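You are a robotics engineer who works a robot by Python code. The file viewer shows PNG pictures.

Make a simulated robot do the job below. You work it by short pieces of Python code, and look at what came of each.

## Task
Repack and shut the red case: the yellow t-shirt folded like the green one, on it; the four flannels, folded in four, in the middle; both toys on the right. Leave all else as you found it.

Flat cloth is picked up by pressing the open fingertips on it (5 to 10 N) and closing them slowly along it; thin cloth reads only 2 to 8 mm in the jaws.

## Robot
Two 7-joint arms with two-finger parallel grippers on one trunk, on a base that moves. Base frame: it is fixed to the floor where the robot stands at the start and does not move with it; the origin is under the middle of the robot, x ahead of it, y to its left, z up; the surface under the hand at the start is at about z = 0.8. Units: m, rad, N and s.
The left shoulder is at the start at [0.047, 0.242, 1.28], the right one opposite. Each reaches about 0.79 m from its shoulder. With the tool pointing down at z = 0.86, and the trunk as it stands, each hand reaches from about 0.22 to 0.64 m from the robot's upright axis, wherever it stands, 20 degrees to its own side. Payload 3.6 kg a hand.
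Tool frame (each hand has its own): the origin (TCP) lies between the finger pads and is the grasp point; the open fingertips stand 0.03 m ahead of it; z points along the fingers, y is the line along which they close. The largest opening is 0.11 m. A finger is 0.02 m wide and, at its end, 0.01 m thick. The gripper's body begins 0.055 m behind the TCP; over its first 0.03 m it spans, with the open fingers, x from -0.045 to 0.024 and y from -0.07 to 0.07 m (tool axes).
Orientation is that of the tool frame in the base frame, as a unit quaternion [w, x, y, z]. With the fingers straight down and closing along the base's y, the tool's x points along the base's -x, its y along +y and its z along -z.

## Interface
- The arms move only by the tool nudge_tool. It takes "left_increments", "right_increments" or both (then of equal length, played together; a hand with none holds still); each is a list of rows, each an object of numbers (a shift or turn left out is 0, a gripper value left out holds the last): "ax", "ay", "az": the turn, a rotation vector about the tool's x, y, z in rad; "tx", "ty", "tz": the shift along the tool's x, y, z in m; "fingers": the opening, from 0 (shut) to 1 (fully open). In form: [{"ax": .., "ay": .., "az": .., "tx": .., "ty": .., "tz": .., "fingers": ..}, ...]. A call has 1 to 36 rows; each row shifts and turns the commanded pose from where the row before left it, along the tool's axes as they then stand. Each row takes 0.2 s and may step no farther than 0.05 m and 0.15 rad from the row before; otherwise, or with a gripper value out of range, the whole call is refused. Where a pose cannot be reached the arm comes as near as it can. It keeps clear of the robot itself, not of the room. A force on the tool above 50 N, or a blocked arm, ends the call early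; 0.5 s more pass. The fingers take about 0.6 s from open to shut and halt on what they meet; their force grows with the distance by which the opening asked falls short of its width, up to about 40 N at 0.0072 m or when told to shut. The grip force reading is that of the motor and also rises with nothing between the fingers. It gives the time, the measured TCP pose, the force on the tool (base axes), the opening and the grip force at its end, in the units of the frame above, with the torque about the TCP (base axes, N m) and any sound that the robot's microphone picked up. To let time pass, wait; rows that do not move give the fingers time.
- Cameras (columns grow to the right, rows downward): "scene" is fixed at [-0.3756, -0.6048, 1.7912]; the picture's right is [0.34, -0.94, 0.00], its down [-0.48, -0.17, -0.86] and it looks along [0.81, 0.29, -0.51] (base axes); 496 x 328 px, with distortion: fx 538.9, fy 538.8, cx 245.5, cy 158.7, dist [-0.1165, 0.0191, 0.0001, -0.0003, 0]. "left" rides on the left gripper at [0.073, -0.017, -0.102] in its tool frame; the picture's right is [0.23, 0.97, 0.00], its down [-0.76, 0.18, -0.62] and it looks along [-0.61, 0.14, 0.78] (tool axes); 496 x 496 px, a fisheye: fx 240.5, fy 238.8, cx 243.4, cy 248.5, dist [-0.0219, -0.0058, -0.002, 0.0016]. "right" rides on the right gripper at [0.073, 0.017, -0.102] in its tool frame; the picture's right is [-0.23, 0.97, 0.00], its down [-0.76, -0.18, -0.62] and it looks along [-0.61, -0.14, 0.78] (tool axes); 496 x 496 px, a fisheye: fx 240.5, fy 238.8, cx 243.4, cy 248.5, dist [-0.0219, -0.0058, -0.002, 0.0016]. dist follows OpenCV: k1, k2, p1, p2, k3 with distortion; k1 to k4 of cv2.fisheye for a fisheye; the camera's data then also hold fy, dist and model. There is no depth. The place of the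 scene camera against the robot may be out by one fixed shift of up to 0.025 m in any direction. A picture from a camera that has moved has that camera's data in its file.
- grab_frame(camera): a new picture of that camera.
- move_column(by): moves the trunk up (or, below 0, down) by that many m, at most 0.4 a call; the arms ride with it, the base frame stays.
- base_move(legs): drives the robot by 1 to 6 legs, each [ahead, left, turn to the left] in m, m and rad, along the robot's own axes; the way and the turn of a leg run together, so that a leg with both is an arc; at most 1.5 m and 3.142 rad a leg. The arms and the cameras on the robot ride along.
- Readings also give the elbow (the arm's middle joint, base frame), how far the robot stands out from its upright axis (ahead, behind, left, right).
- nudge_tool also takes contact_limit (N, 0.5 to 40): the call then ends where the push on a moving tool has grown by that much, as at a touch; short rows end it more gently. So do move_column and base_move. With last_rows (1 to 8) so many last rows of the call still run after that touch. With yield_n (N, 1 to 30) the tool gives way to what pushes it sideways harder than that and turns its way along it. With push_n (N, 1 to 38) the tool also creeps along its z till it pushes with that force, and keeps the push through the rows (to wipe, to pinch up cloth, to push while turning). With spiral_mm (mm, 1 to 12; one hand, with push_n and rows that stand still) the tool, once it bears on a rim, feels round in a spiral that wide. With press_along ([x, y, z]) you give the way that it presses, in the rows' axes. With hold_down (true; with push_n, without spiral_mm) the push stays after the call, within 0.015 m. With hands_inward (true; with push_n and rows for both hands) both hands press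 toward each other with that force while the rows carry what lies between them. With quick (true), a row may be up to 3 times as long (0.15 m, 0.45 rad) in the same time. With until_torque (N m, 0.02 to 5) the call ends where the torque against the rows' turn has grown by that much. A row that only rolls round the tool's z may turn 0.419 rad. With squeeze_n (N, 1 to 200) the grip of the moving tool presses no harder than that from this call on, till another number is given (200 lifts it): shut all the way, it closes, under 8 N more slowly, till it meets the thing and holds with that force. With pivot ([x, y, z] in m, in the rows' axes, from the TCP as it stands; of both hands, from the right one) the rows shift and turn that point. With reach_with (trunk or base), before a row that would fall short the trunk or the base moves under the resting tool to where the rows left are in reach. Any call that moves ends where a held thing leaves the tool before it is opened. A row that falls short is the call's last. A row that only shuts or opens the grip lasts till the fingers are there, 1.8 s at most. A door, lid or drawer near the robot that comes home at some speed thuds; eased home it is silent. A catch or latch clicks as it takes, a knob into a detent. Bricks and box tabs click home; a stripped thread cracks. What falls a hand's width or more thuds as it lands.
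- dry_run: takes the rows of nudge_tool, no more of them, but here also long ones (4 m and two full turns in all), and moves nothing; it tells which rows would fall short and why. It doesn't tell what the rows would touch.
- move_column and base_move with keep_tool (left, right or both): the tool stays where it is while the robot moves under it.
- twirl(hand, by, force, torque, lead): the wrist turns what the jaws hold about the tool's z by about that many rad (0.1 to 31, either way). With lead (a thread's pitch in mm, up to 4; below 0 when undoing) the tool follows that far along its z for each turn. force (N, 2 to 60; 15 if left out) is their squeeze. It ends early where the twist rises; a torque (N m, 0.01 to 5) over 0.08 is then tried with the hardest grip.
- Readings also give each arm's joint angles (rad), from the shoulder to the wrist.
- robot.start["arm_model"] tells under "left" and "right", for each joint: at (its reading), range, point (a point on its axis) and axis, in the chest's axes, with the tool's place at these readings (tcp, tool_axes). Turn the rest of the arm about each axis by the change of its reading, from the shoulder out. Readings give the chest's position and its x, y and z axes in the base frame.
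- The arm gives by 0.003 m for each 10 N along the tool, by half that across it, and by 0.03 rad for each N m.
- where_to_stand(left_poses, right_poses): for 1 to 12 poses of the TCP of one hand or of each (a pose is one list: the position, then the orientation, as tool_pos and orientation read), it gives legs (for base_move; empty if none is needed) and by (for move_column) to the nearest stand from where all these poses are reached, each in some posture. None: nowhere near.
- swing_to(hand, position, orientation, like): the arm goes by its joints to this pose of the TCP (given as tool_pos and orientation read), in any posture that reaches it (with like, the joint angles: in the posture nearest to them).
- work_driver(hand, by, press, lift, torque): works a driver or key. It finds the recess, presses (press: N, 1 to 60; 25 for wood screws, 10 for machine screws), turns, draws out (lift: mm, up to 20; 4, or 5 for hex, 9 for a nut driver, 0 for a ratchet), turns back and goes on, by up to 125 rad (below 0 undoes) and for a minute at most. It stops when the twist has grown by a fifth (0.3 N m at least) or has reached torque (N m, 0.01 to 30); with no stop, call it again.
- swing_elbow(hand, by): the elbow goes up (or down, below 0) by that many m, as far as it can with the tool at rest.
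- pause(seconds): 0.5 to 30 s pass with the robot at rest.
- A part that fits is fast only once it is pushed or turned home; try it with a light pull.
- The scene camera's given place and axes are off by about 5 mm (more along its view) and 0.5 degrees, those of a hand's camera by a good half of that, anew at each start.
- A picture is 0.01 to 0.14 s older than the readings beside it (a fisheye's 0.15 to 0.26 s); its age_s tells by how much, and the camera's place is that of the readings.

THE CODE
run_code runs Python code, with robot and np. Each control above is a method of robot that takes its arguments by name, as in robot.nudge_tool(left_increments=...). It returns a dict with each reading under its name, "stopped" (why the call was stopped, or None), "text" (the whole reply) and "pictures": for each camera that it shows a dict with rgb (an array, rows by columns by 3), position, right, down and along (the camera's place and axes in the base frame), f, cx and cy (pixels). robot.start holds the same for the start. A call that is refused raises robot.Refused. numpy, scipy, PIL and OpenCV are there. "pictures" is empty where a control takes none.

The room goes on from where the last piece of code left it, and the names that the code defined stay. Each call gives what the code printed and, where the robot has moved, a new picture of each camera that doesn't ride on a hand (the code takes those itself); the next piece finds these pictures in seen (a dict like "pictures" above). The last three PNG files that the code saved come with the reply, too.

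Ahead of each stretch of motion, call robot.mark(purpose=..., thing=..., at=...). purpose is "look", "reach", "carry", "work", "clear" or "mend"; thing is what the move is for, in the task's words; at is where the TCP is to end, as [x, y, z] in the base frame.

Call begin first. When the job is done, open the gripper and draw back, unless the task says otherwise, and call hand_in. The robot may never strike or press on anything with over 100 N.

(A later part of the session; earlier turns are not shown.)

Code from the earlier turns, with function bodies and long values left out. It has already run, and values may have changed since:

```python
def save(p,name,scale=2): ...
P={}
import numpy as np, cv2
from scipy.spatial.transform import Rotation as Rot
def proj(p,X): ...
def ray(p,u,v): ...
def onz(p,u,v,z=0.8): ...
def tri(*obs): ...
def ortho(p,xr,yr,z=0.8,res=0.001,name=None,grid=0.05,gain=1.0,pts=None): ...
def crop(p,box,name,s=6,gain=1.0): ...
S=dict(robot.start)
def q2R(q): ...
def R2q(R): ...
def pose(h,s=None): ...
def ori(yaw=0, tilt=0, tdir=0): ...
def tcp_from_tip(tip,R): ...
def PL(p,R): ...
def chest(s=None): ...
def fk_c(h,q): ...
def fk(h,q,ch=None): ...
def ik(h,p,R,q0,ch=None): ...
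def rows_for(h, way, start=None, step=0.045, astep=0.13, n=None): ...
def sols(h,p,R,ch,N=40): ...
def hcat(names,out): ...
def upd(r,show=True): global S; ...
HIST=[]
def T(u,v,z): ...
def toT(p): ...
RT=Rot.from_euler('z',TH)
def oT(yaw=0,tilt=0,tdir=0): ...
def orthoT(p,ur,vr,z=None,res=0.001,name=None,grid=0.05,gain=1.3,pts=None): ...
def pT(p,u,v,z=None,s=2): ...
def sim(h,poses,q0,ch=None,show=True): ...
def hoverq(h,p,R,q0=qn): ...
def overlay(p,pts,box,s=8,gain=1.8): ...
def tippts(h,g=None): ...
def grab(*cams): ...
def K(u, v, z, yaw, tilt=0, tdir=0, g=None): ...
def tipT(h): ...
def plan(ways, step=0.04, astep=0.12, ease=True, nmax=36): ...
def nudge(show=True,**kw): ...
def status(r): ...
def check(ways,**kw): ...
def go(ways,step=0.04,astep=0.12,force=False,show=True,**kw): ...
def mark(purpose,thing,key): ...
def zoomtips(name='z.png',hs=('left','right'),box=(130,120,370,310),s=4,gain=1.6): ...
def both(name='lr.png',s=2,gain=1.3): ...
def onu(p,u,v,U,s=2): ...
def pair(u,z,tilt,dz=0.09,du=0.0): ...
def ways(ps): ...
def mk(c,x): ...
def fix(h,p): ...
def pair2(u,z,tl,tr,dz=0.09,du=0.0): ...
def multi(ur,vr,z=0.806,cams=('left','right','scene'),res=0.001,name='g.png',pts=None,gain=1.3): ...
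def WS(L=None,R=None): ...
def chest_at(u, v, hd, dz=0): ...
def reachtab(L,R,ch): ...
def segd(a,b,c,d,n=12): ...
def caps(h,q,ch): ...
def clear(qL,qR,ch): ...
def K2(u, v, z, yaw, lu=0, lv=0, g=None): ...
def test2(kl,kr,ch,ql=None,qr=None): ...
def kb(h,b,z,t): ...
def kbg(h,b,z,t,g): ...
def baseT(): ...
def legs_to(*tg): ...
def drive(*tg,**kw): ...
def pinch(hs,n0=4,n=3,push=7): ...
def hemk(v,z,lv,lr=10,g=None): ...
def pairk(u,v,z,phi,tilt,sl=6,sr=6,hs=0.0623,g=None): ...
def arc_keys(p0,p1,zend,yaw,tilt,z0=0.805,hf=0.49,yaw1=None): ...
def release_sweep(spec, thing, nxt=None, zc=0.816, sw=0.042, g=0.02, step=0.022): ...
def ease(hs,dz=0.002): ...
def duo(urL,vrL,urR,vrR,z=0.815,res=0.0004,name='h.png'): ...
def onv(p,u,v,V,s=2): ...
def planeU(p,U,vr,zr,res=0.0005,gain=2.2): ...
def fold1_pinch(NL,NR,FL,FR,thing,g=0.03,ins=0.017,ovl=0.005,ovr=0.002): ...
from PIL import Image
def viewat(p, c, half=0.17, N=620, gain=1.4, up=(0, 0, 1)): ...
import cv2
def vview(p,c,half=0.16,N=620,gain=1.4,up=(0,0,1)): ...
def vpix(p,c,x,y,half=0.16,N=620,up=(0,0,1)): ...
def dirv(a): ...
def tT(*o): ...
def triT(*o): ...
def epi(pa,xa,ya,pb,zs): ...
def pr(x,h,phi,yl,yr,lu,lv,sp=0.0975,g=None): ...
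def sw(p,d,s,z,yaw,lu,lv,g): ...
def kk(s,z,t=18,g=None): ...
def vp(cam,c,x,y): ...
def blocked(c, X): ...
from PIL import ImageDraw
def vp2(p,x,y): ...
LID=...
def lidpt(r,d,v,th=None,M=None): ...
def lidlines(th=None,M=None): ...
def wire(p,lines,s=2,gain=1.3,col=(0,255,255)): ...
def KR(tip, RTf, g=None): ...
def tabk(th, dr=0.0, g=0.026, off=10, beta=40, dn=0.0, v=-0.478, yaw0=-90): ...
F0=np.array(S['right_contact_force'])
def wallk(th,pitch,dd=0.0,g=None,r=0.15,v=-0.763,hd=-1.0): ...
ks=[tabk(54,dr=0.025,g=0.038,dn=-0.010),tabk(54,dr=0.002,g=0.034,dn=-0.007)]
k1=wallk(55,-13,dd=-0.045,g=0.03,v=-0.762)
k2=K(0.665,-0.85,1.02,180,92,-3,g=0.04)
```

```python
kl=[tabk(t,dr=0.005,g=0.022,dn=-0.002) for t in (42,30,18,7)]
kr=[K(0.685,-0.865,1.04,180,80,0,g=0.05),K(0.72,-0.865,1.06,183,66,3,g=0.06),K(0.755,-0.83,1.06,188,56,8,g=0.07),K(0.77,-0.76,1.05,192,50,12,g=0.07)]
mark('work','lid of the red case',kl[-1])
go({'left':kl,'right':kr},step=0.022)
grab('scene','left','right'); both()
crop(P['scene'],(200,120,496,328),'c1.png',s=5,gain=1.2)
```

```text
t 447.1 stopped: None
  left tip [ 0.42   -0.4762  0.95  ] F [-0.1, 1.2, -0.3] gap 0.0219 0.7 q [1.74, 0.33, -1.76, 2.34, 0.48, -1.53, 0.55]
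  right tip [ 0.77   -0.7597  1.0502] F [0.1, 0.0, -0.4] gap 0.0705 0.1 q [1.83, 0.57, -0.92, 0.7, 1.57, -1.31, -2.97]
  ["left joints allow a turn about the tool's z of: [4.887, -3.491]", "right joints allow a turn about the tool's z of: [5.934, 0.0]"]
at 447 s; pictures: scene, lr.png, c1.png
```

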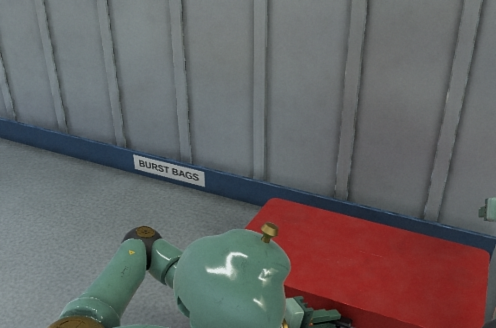

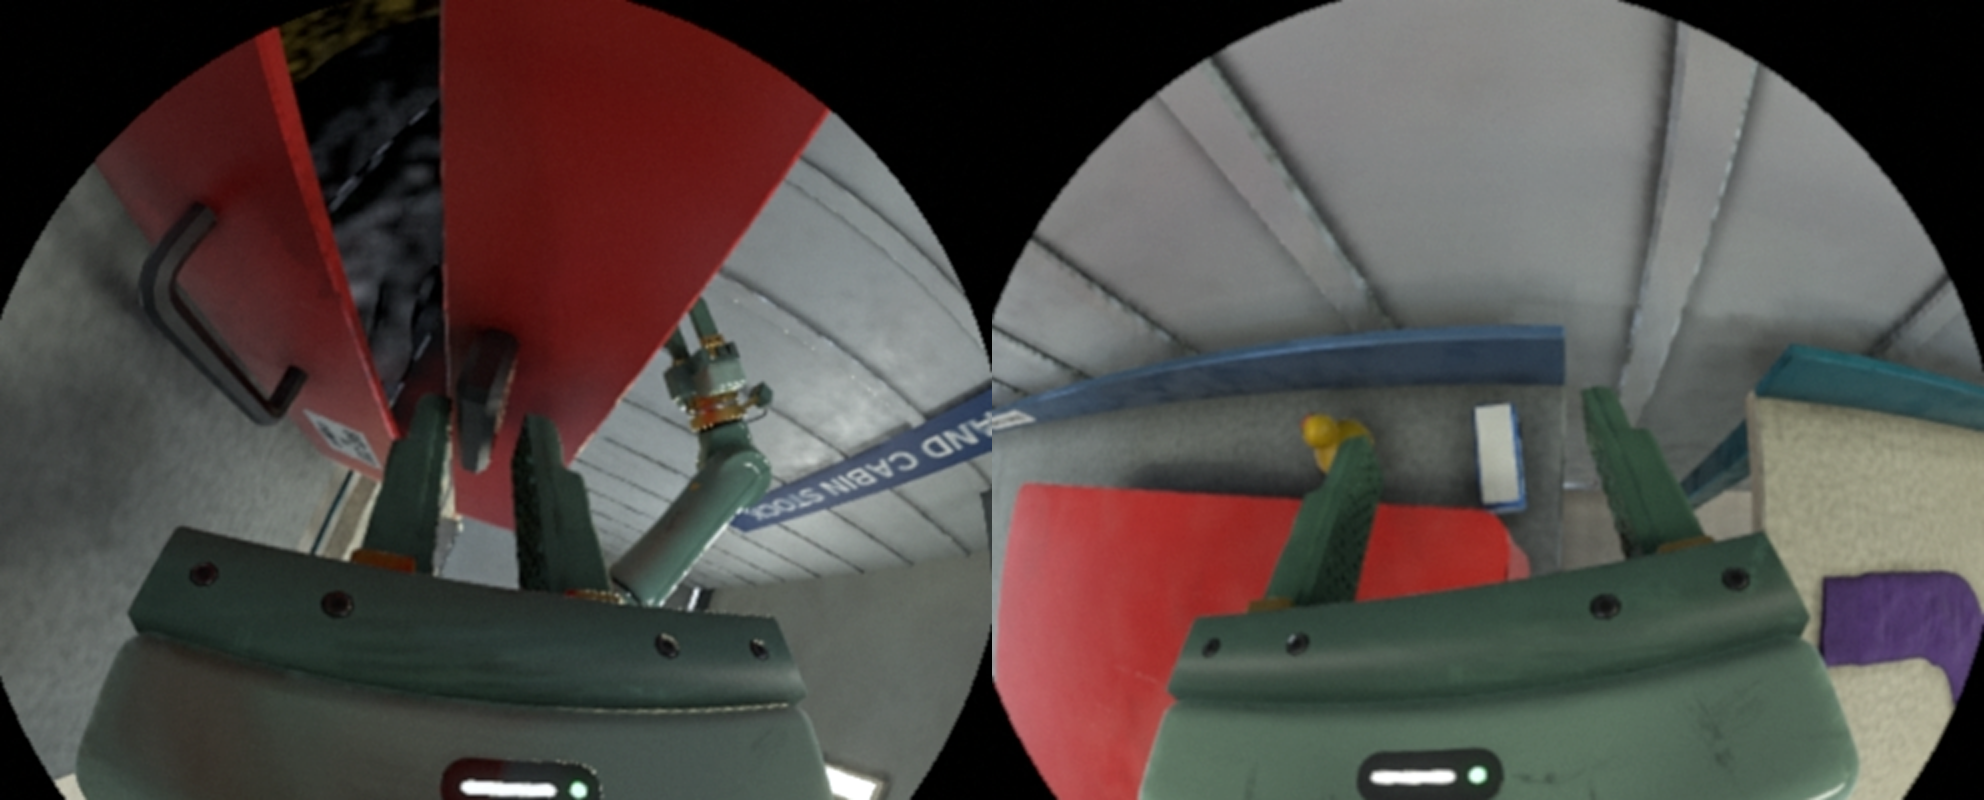

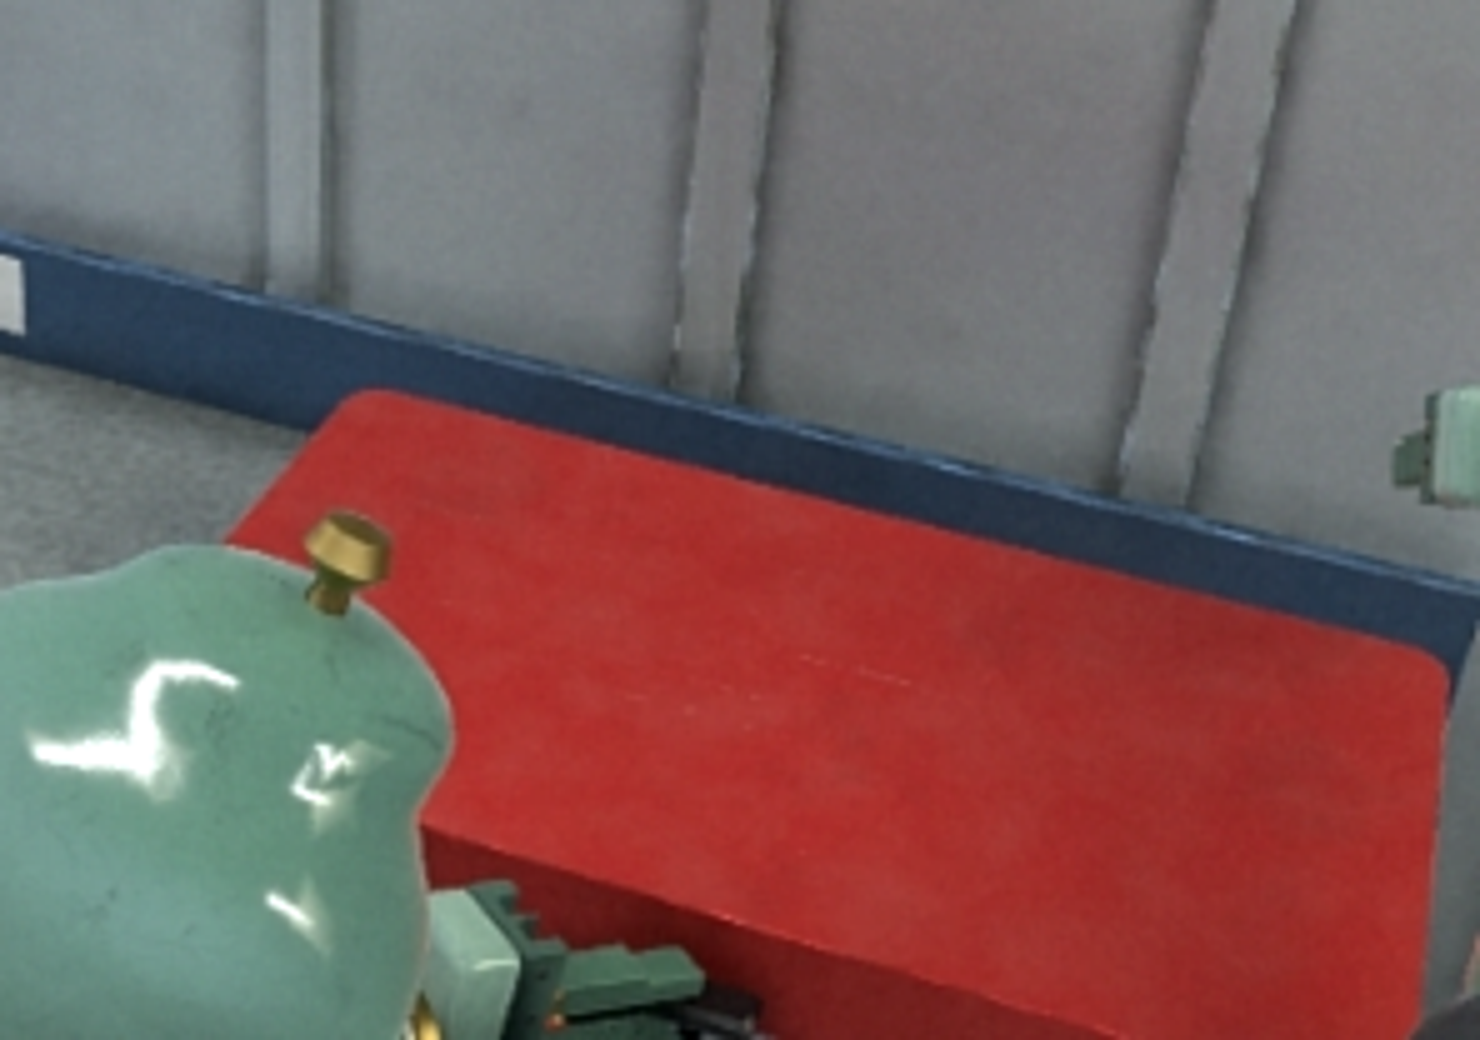

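```python
crop(P['right'],(140,185,290,275),'c1.png',s=12,gain=1.6)
orthoT(P['right'],(0.74,0.96),(-0.82,-0.48),z=0.83,res=0.0003,name='o1.png')
print(toT(P['right']['position']))
```

```text
[ 0.72365759 -0.78823974  1.19695295]
at 447 s; pictures: c1.png, o1.png
```

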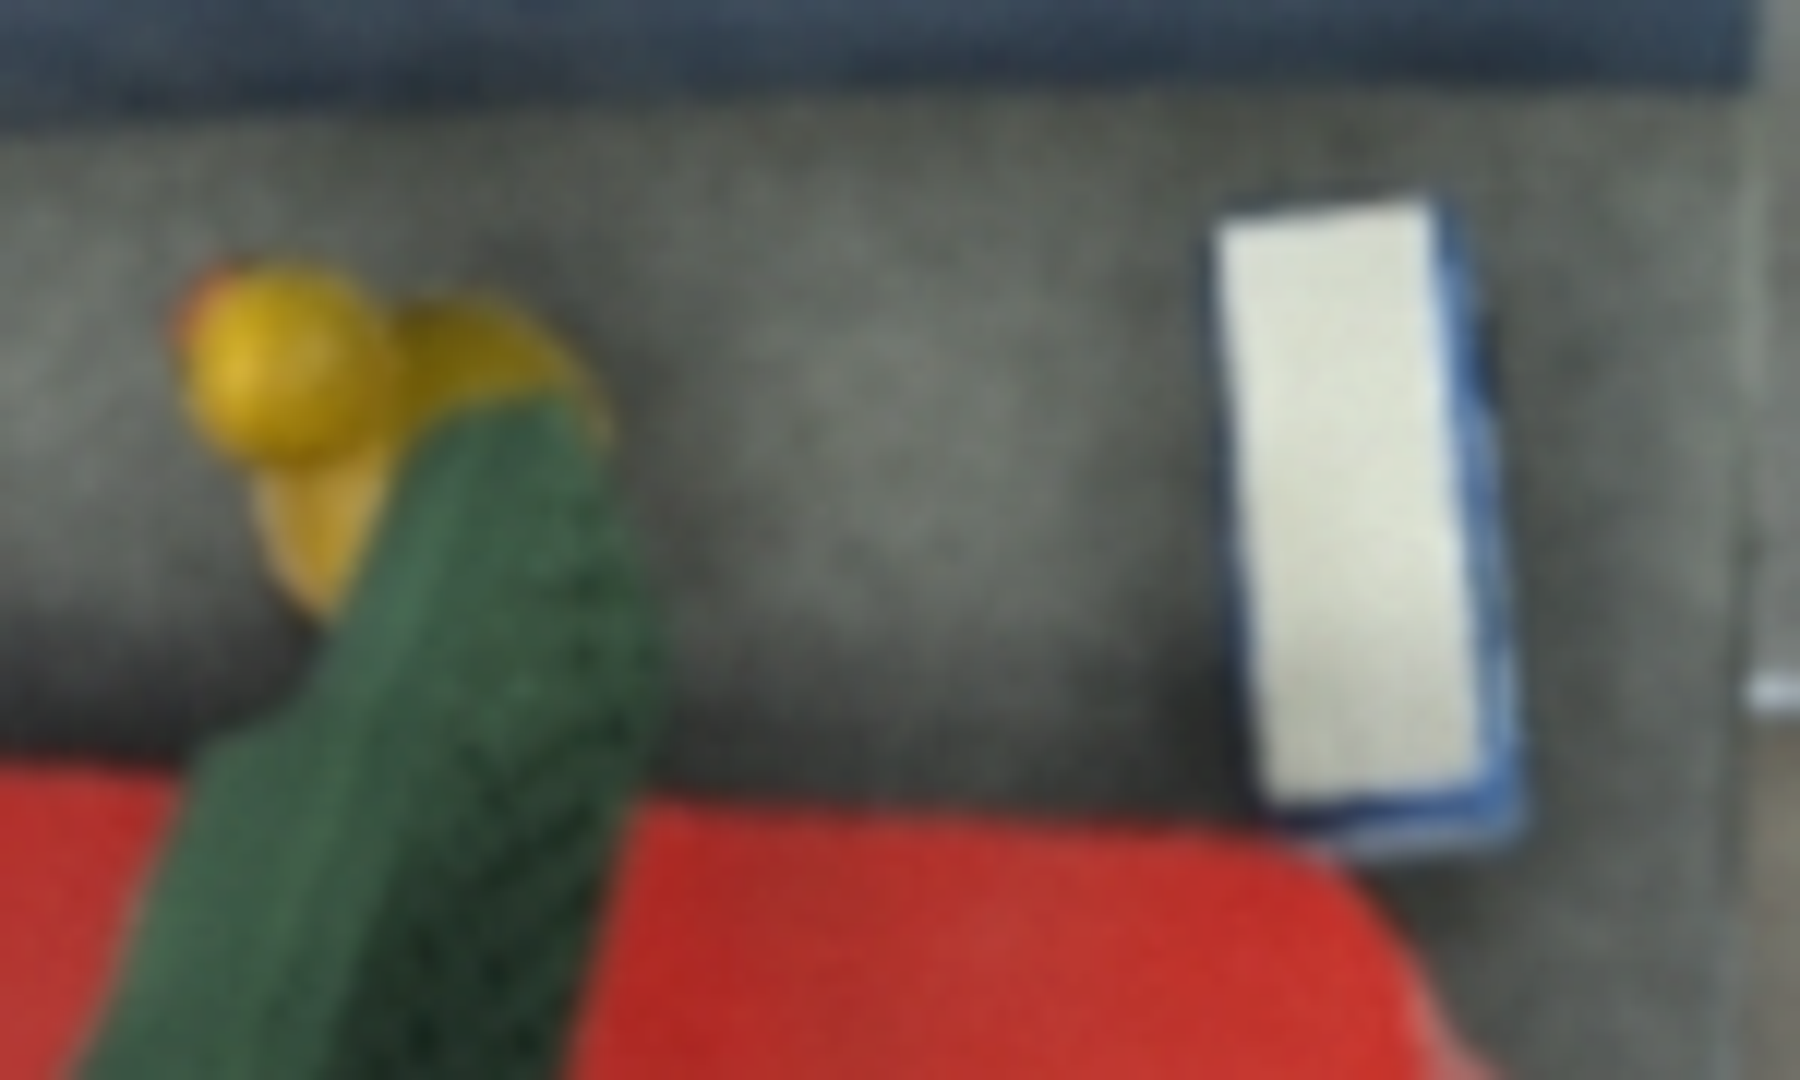

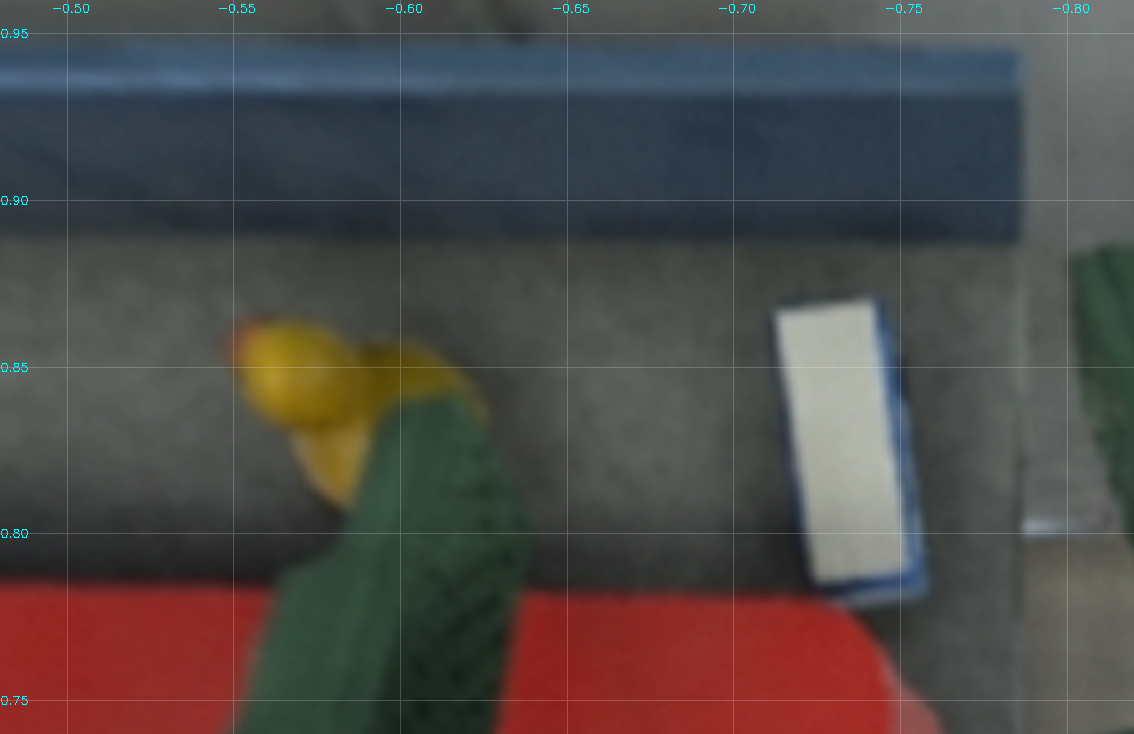

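```python
grab('right','scene')
L=lidlines(7)+[(np.array([0.92,-0.2,0.801]),np.array([0.92,-0.79,0.801])),(np.array([0.92,-0.79,0.801]),np.array([0.5,-0.79,0.801]))]
wire(P['right'],L,s=5,gain=1.6).crop((0,750,1700,1500)).save('w1.png')
wire(P['scene'],L,s=5).crop((1000,600,2480,1640)).save('w2.png')
print(P['right']['age_s'])
```

```text
0.225
at 447 s; pictures: w1.png, w2.png
```

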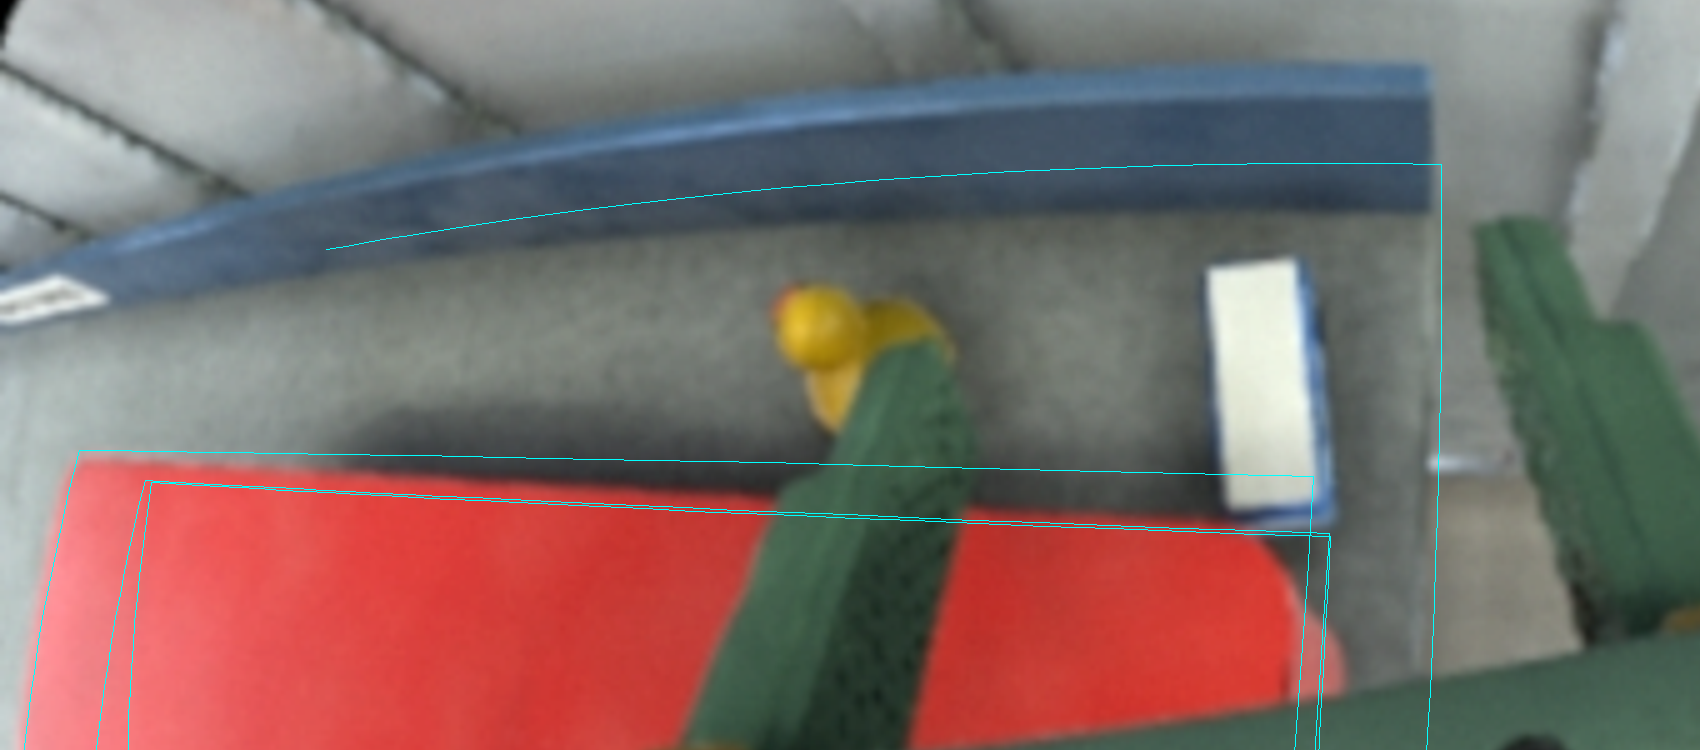

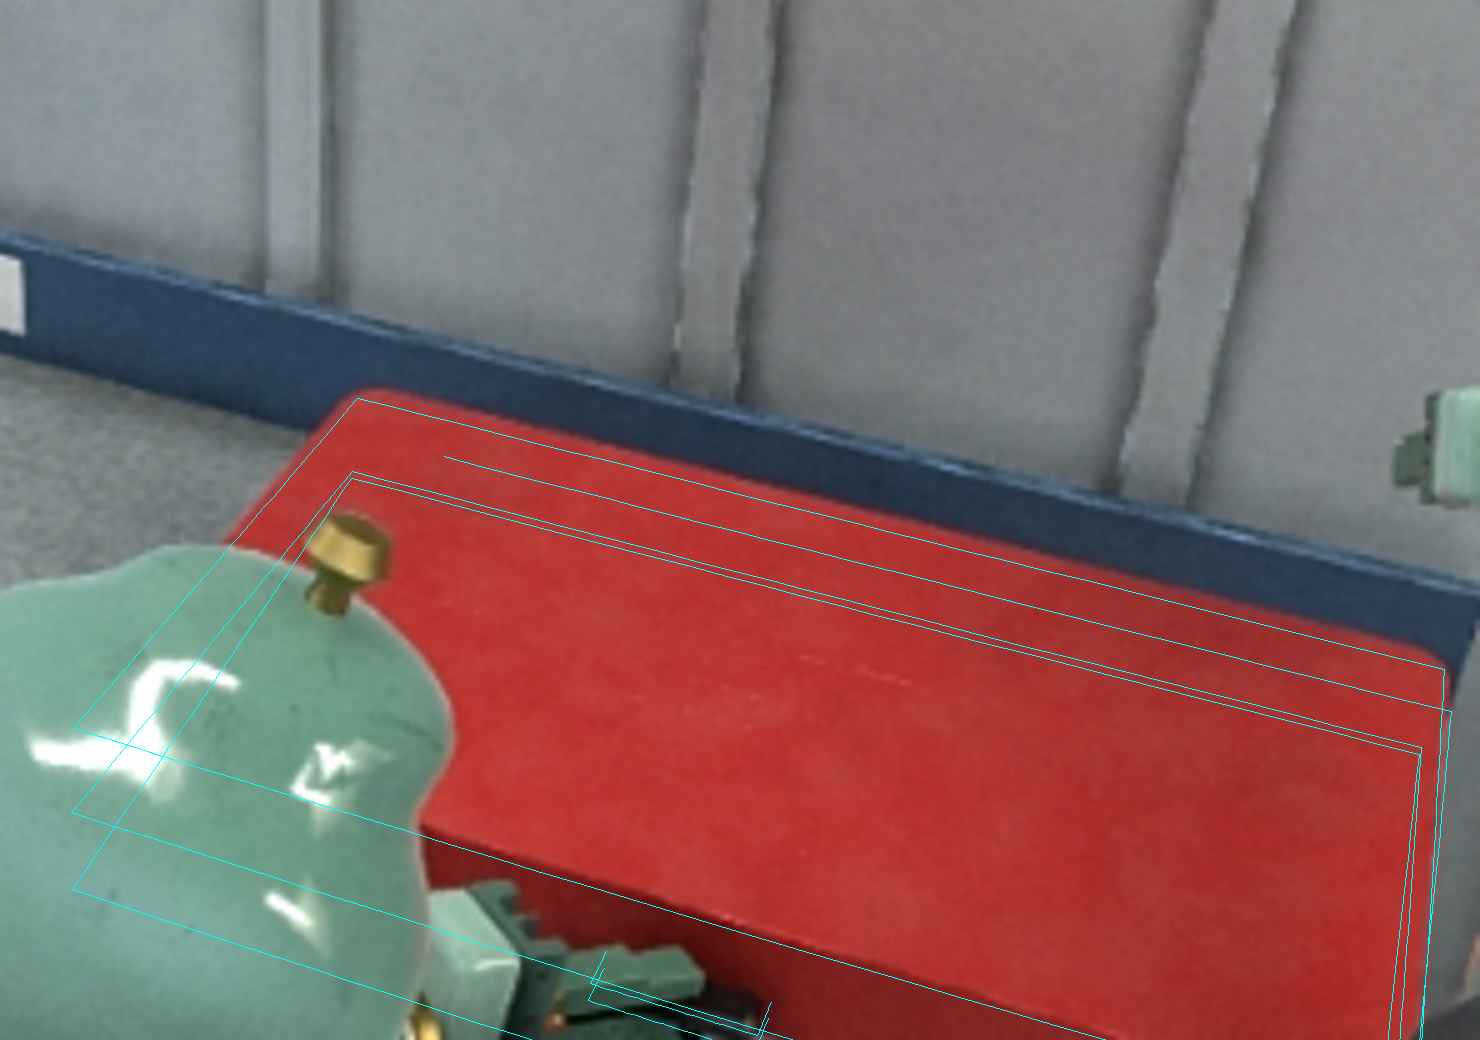

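```python
def k2pose(k): 
    q=k[1].as_quat(); return [float(x) for x in k[0]]+[float(q[3]),float(q[0]),float(q[1]),float(q[2])]
gb=K(0.835,-0.735,0.815,187,8,7); gd=K(0.838,-0.593,0.815,200,8,10)
for ps in ([gb],[gd],[gb,gd]):
    r=robot.where_to_stand(right_poses=[k2pose(k) for k in ps]); print(r['text'])
r=robot.where_to_stand(left_poses=[k2pose(gd)]); print(r['text'])
print(robot.start['text'][:3000])
```

```text
legs: None
by: None
legs: [[0.075, -0.075, 0.0], [0.0, 0.0, 1.047]]
by: 0.1
legs: None
by: None
legs: [[0.075, -0.075, 0.0], [0.0, 0.0, -1.571]]
by: 0.1
time_s: 0.0
left_tool_pos: [0.3466, -0.0451, 1.2428]
left_orientation: [0.003, -0.004, 1.0, -0.003]
left_contact_force: [0.0, 0.0, 0.0]
left_wrist_torque: [0.0, 0.0, 0.0]
left_finger_gap: 0.1101
left_gripper_force: 0.1
left_joint angles: [2.187, 0.101, -1.641, 1.7, -1.606, 1.799, -2.136]
left_elbow: [0.3169, 0.244, 1.4401]
right_tool_pos: [0.2579, -0.4004, 1.2661]
right_orientation: [0.001, 0.001, 1.0, -0.004]
right_contact_force: [0.0, 0.0, 0.0]
right_wrist_torque: [0.0, 0.0, 0.0]
right_finger_gap: 0.1101
right_gripper_force: 0.0
right_joint angles: [0.471, 2.525, -0.3, 2.236, 2.857, -1.504, 0.618]
right_elbow: [-0.0229, -0.4288, 1.522]
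trunk travel left (down, up): [-0.395, 0.368]
robot x, y, heading: [0.0001, 0.0018, 0.0]
stands out: [0.41, 0.28, 0.31, 0.5]
chest position: [0.0277, -0.0002, 1.2816]
chest axes: [[0.9971, 0.0, -0.0761], [0.0, 1.0, 0.0002], [0.0761, -0.0002, 0.9971]]
at 447 s; pictures: scene
```

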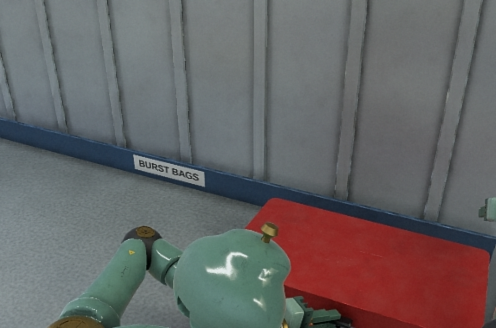

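```python
for i,(nm,p) in enumerate(HIST):
    if nm!='scene':
        c=toT(p['position'])
        if c[0]<0.22 or c[1]>1.2 or c[1]<-0.78: print(i,nm,np.round(c,2))
```

```text
2 left [0.22 0.16 1.14]
3 right [ 0.15 -0.16  1.16]
85 left [0.2  0.89 0.94]
86 right [0.2  0.51 0.94]
87 left [0.2  0.89 0.94]
88 right [0.2  0.51 0.94]
95 left [0.21 1.21 0.94]
96 right [0.19 0.83 0.94]
127 right [ 0.34 -0.89  1.15]
146 left [0.63 1.24 1.  ]
148 left [0.63 1.24 0.94]
150 left [0.63 1.22 1.02]
152 left [0.67 1.21 0.94]
160 left [0.57 1.21 1.01]
162 left [0.58 1.21 0.94]
164 left [0.58 1.21 0.94]
166 left [0.58 1.21 0.94]
169 left [0.58 1.2  0.95]
171 left [0.58 1.22 0.97]
173 left [0.58 1.22 0.94]
190 right [ 0.61 -0.79  1.12]
193 right [ 0.61 -0.8   1.12]
214 right [ 0.72 -0.79  1.2 ]
215 right [ 0.72 -0.79  1.2 ]
at 447 s; pictures: none, as the robot has not moved
```

```python
def big(i,s=2,gain=1.4):
    return np.array(Image.fromarray(np.clip(HIST[i][1]['rgb']*gain,0,255).astype(np.uint8)).resize((496*s,496*s),Image.BICUBIC))
Image.fromarray(np.hstack([big(3),big(127)])).save('v.png')
Image.fromarray(np.hstack([big(148),big(95)])).save('v2.png')
```

```text
at 447 s; pictures: v.png, v2.png
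```

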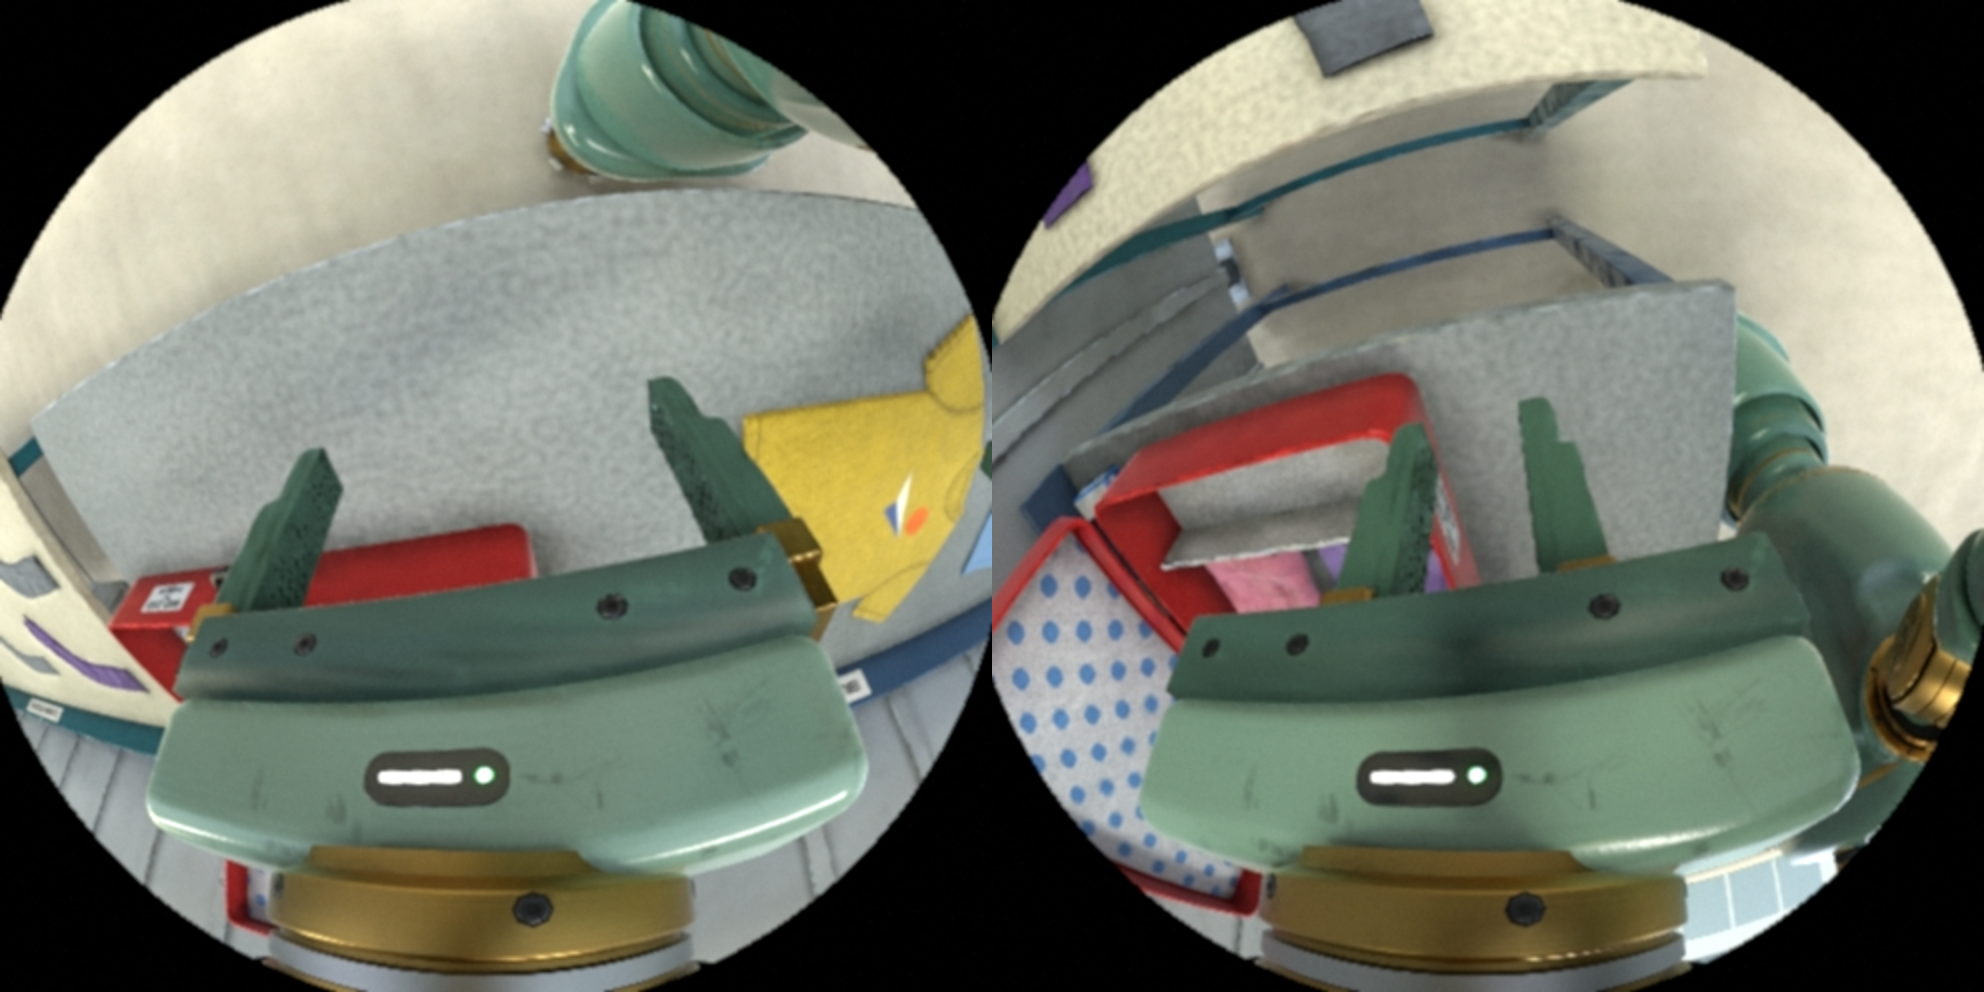

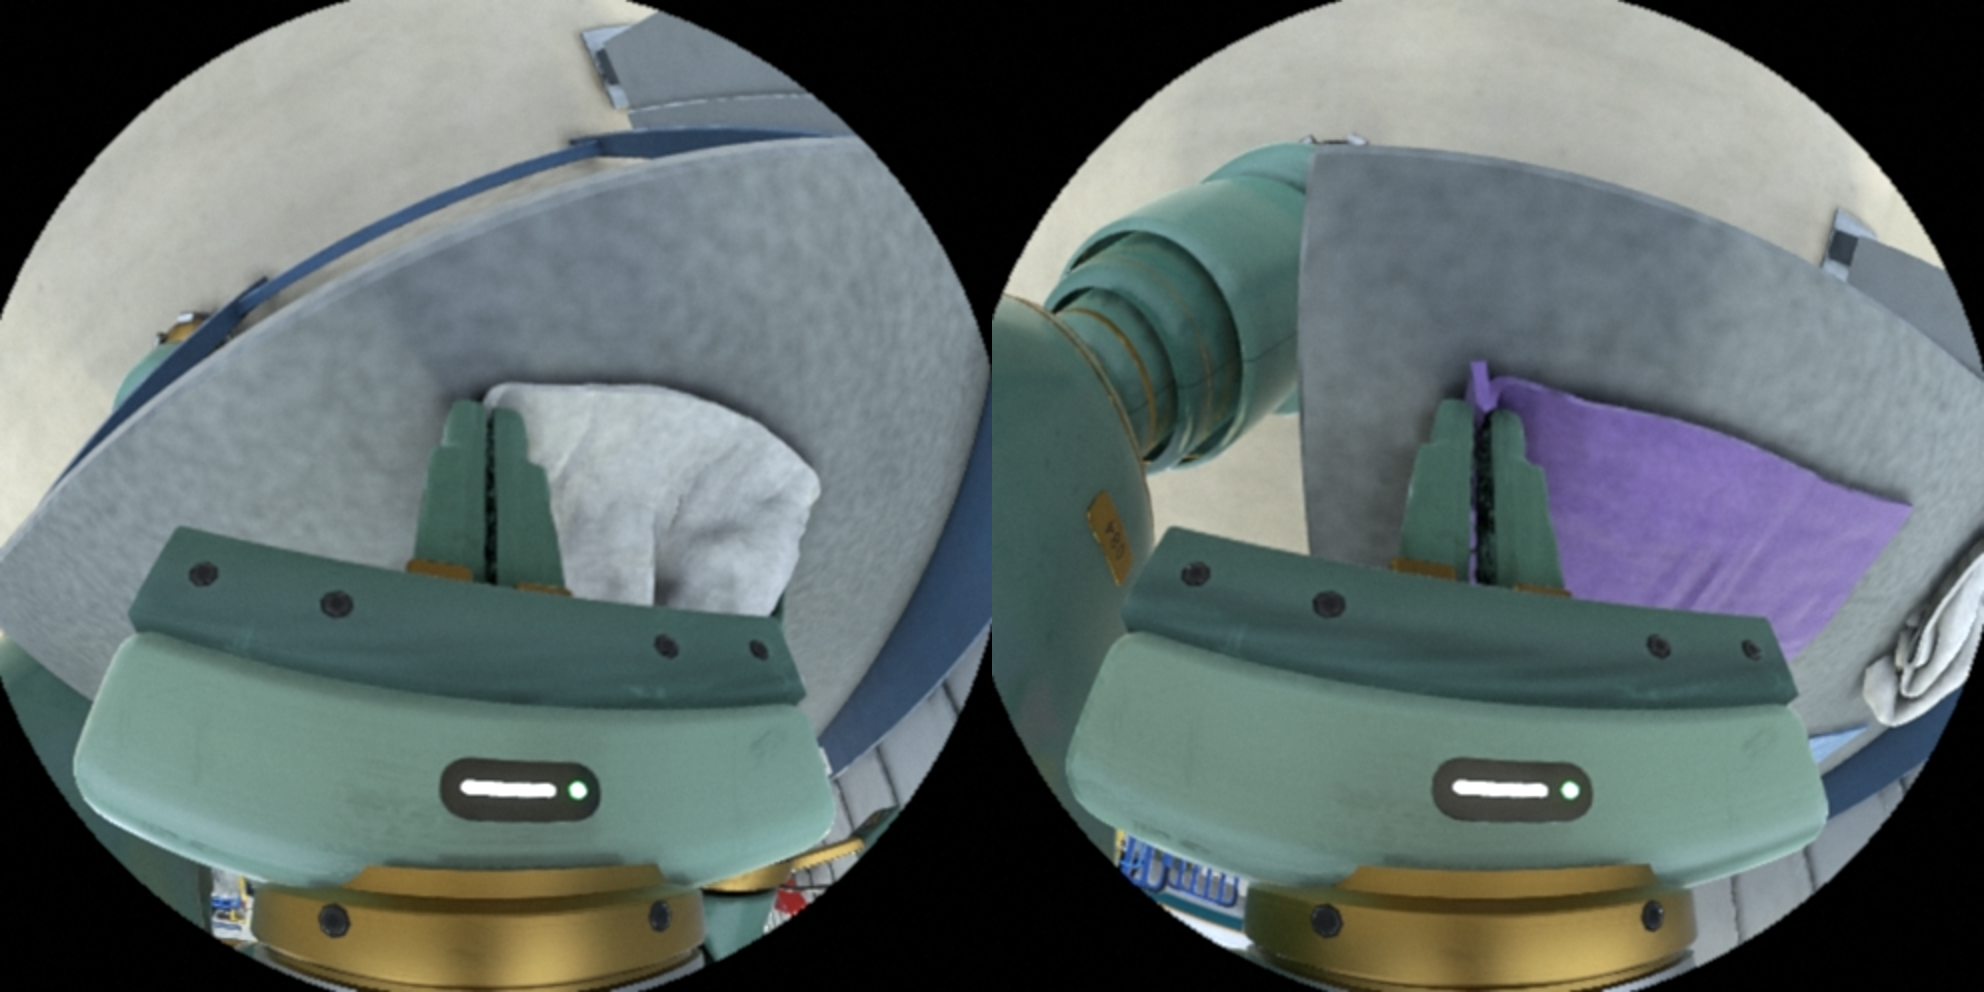

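```python
p=HIST[127][1]
print('foot',pT(p,1552-992,222,0.0),pT(p,1552-992,232,0.1),'stretcher back',pT(p,1285-992,297,0.1), 'teal foot',pT(p,1525-992,130,0.0))
print('leg at table edge',[np.round(onv(p,1600-992,287,V),3) for V in (-0.72,-0.75,-0.77)],[np.round(onv(p,1672-992,282,V),3) for V in (-0.72,-0.75,-0.77)])
print('corner',pT(p,1730-992,290,0.801))
b=baseT()
def stand(keys,hand='right'):
    r=robot.where_to_stand(**{hand+'_poses':[k2pose(k) for k in keys]})
    if r.get('legs') is None: return None
    x=np.array([b[0],b[1]]); h=np.radians(b[2])
    for a,l,t in r['legs']:
        x=x+a*np.array([np.cos(h),np.sin(h)])+l*np.array([-np.sin(h),np.cos(h)]); h+=t
    return np.round(x,3),round(np.degrees(h),1),r['by']
for u,t in ((0.835,12),(0.825,12),(0.81,12),(0.79,12),(0.77,12)):
    print('bus',u,t,stand([K(u,-0.735,0.815,187,t,7)]))
for v in (-0.70,-0.66,-0.62,-0.5,-0.3):
    print('v',v,stand([K(0.835,v,0.815,187,8,7)]))
for u in (0.86,0.88,0.9):
    print('u',u,stand([K(u,-0.3,0.815,187,8,7)]))
```

```text
foot [ 0.20213669 -0.75039402  0.        ] [ 0.21846389 -0.73979838  0.1       ] stretcher back [ 0.83661986 -0.75089207  0.1       ] teal foot [ 0.21578121 -0.98863921  0.        ]
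leg at table edge [array([ 0.221, -0.72 ,  0.546]), array([ 0.243, -0.75 ,  0.653]), array([ 0.257, -0.77 ,  0.725])] [array([ 0.127, -0.72 ,  0.563]), array([ 0.165, -0.75 ,  0.668]), array([ 0.19 , -0.77 ,  0.737])]
corner [ 0.16171188 -0.77740777  0.801     ]
bus 0.835 12 None
bus 0.825 12 None
bus 0.81 12 (array([ 0.018, -0.458]), np.float64(60.2), 0.1)
bus 0.79 12 (array([ 0.018, -0.458]), np.float64(30.3), 0.1)
bus 0.77 12 (array([ 0.018, -0.458]), np.float64(30.3), 0.1)
v -0.7 None
v -0.66 None
v -0.62 (array([ 0.018, -0.458]), np.float64(60.2), 0.1)
v -0.5 (array([ 0.018, -0.458]), np.float64(60.2), 0.1)
v -0.3 (array([ 0.017, -0.308]), np.float64(60.2), 0.1)
u 0.86 None
u 0.88 None
u 0.9 None
at 447 s; pictures: scene
```

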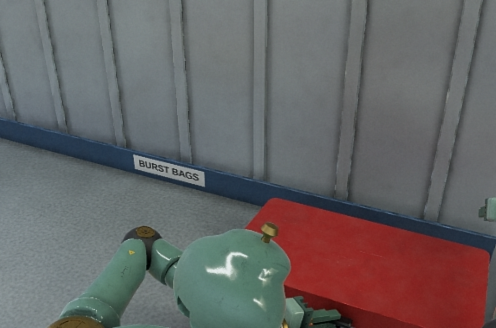

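```python
def planeV(p,V,ur,zr,res=0.001,gain=1.5):
    us=np.arange(ur[0],ur[1],res); zs=np.arange(zr[1],zr[0],-res)
    U,Z=np.meshgrid(us,zs); X=np.stack([U,np.full_like(U,V),Z],-1).reshape(-1,3)
    Xb=RT.apply(X)
    uv=np.asarray(proj(p,Xb)).reshape(*U.shape,-1)
    im=cv2.remap(p['rgb'],uv[...,0].astype(np.float32),uv[...,1].astype(np.float32),cv2.INTER_CUBIC)
    im=Image.fromarray(np.clip(im*gain,0,255).astype(np.uint8)); d=ImageDraw.Draw(im)
    for u in np.arange(np.ceil(ur[0]/0.05)*0.05,ur[1],0.05):
        x=(u-ur[0])/res; d.line([(x,0),(x,im.height)],fill=(120,120,120)); d.text((x+2,2),'%.2f'%u,fill=(0,255,255))
    for z in np.arange(np.ceil(zr[0]/0.05)*0.05,zr[1],0.05):
        y=(zr[1]-z)/res; d.line([(0,y),(im.width,y)],fill=(120,120,120)); d.text((2,y+2),'%.2f'%z,fill=(0,255,255))
    return np.array(im)
print(RT.apply([0.5,0.2,1]),T(0.5,0.2,1))
for i in (95,96,85,86): print(i,np.round(toT(HIST[i][1]['position']),3))
ims=[planeV(HIST[95][1],1.02,(-0.3,0.3),(0.2,1.1)),planeV(HIST[96][1],1.02,(-0.3,0.3),(0.2,1.1)),planeV(HIST[127][1],-0.385,(-0.3,0.3),(0.2,1.1))]
Image.fromarray(np.hstack(ims)).save('v.png')
```

```text
[0.51406396 0.16043144 1.        ] [0.51406396 0.16043144 1.        ]
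95 [0.212 1.211 0.938]
96 [0.189 0.834 0.938]
85 [0.196 0.894 0.939]
86 [0.204 0.507 0.94 ]
at 447 s; pictures: v.png
```

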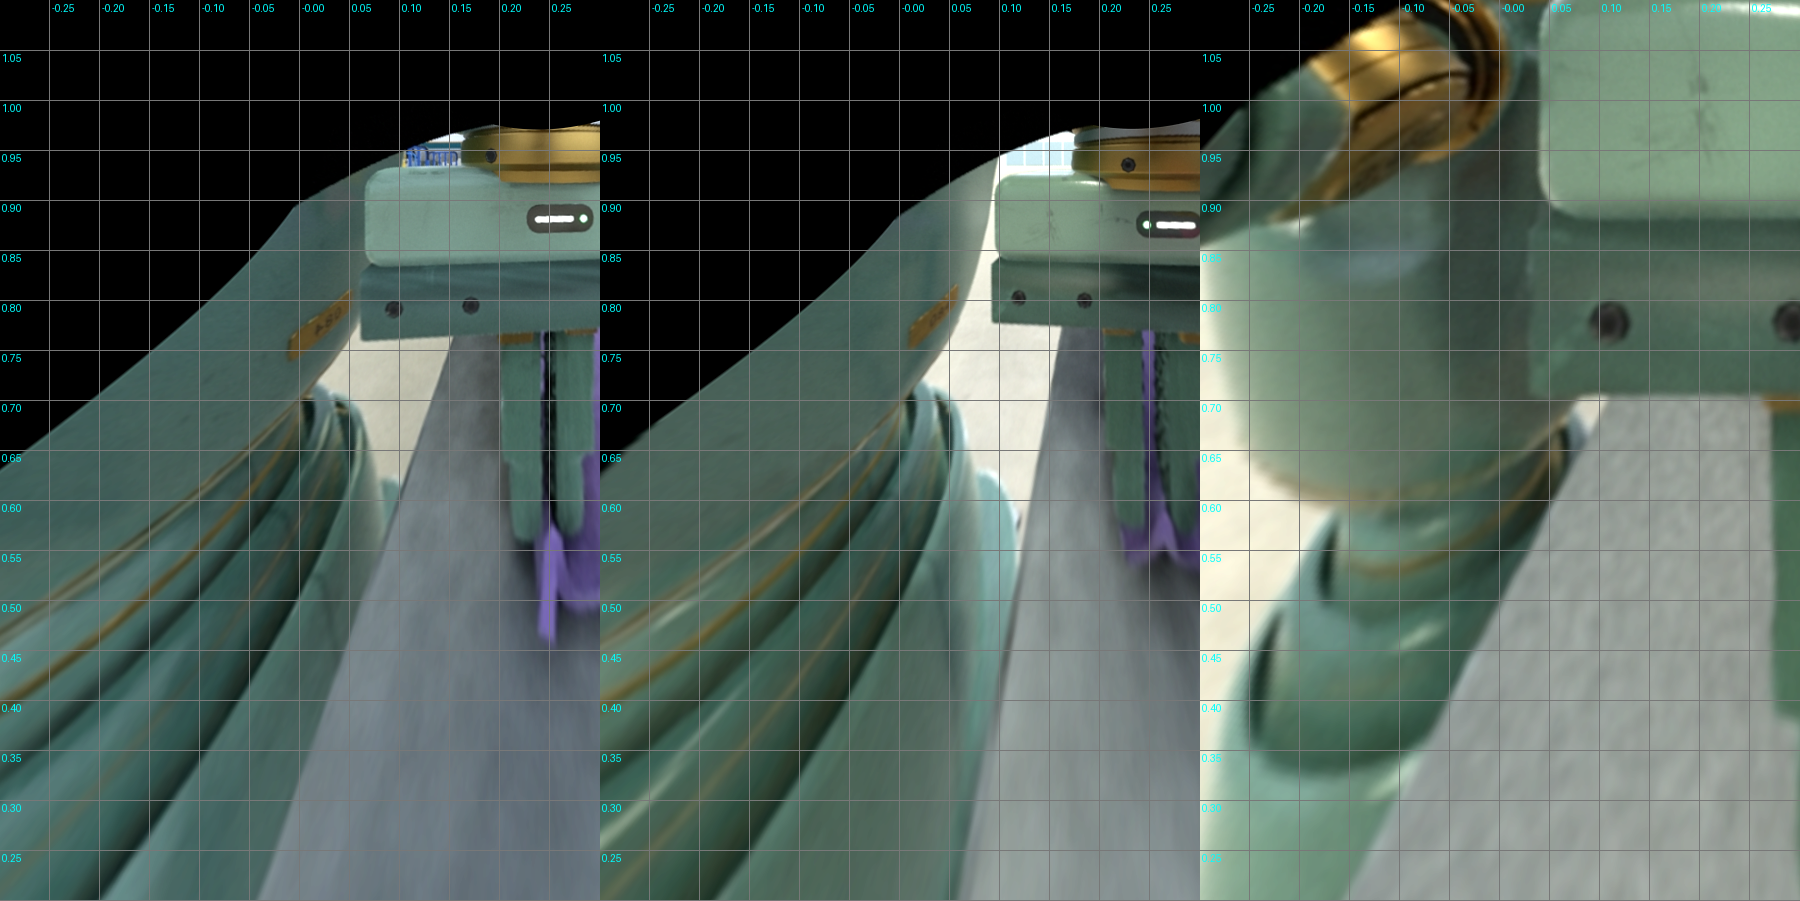

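```python
print(chest_at(-0.058,-0.384,0.23,0)); print(S['chest position'],S['chest axes'])
print(chest_at(-0.058,-0.384,0.23,0.1))
print([ (j['range']) for j in robot.start['arm_model']['right']['joints']] if 'joints' in robot.start['arm_model']['right'] else robot.start['arm_model']['right'].keys())
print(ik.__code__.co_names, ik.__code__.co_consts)
print(S['right_joint angles'])
```

```text
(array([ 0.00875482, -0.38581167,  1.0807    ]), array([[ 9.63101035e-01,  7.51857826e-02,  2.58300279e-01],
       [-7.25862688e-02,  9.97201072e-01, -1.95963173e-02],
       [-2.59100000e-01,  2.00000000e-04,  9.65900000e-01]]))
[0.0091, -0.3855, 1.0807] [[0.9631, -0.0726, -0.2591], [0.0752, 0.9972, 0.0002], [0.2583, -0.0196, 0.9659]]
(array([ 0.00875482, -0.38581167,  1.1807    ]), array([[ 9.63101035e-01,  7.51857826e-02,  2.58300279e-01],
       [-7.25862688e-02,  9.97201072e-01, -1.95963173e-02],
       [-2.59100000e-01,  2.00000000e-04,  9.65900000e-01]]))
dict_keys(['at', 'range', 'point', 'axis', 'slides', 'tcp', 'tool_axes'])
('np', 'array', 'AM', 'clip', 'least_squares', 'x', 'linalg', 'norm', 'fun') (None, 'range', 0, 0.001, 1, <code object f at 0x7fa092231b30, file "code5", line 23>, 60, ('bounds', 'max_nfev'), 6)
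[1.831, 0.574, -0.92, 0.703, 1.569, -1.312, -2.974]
at 447 s; pictures: none, as the robot has not moved
```

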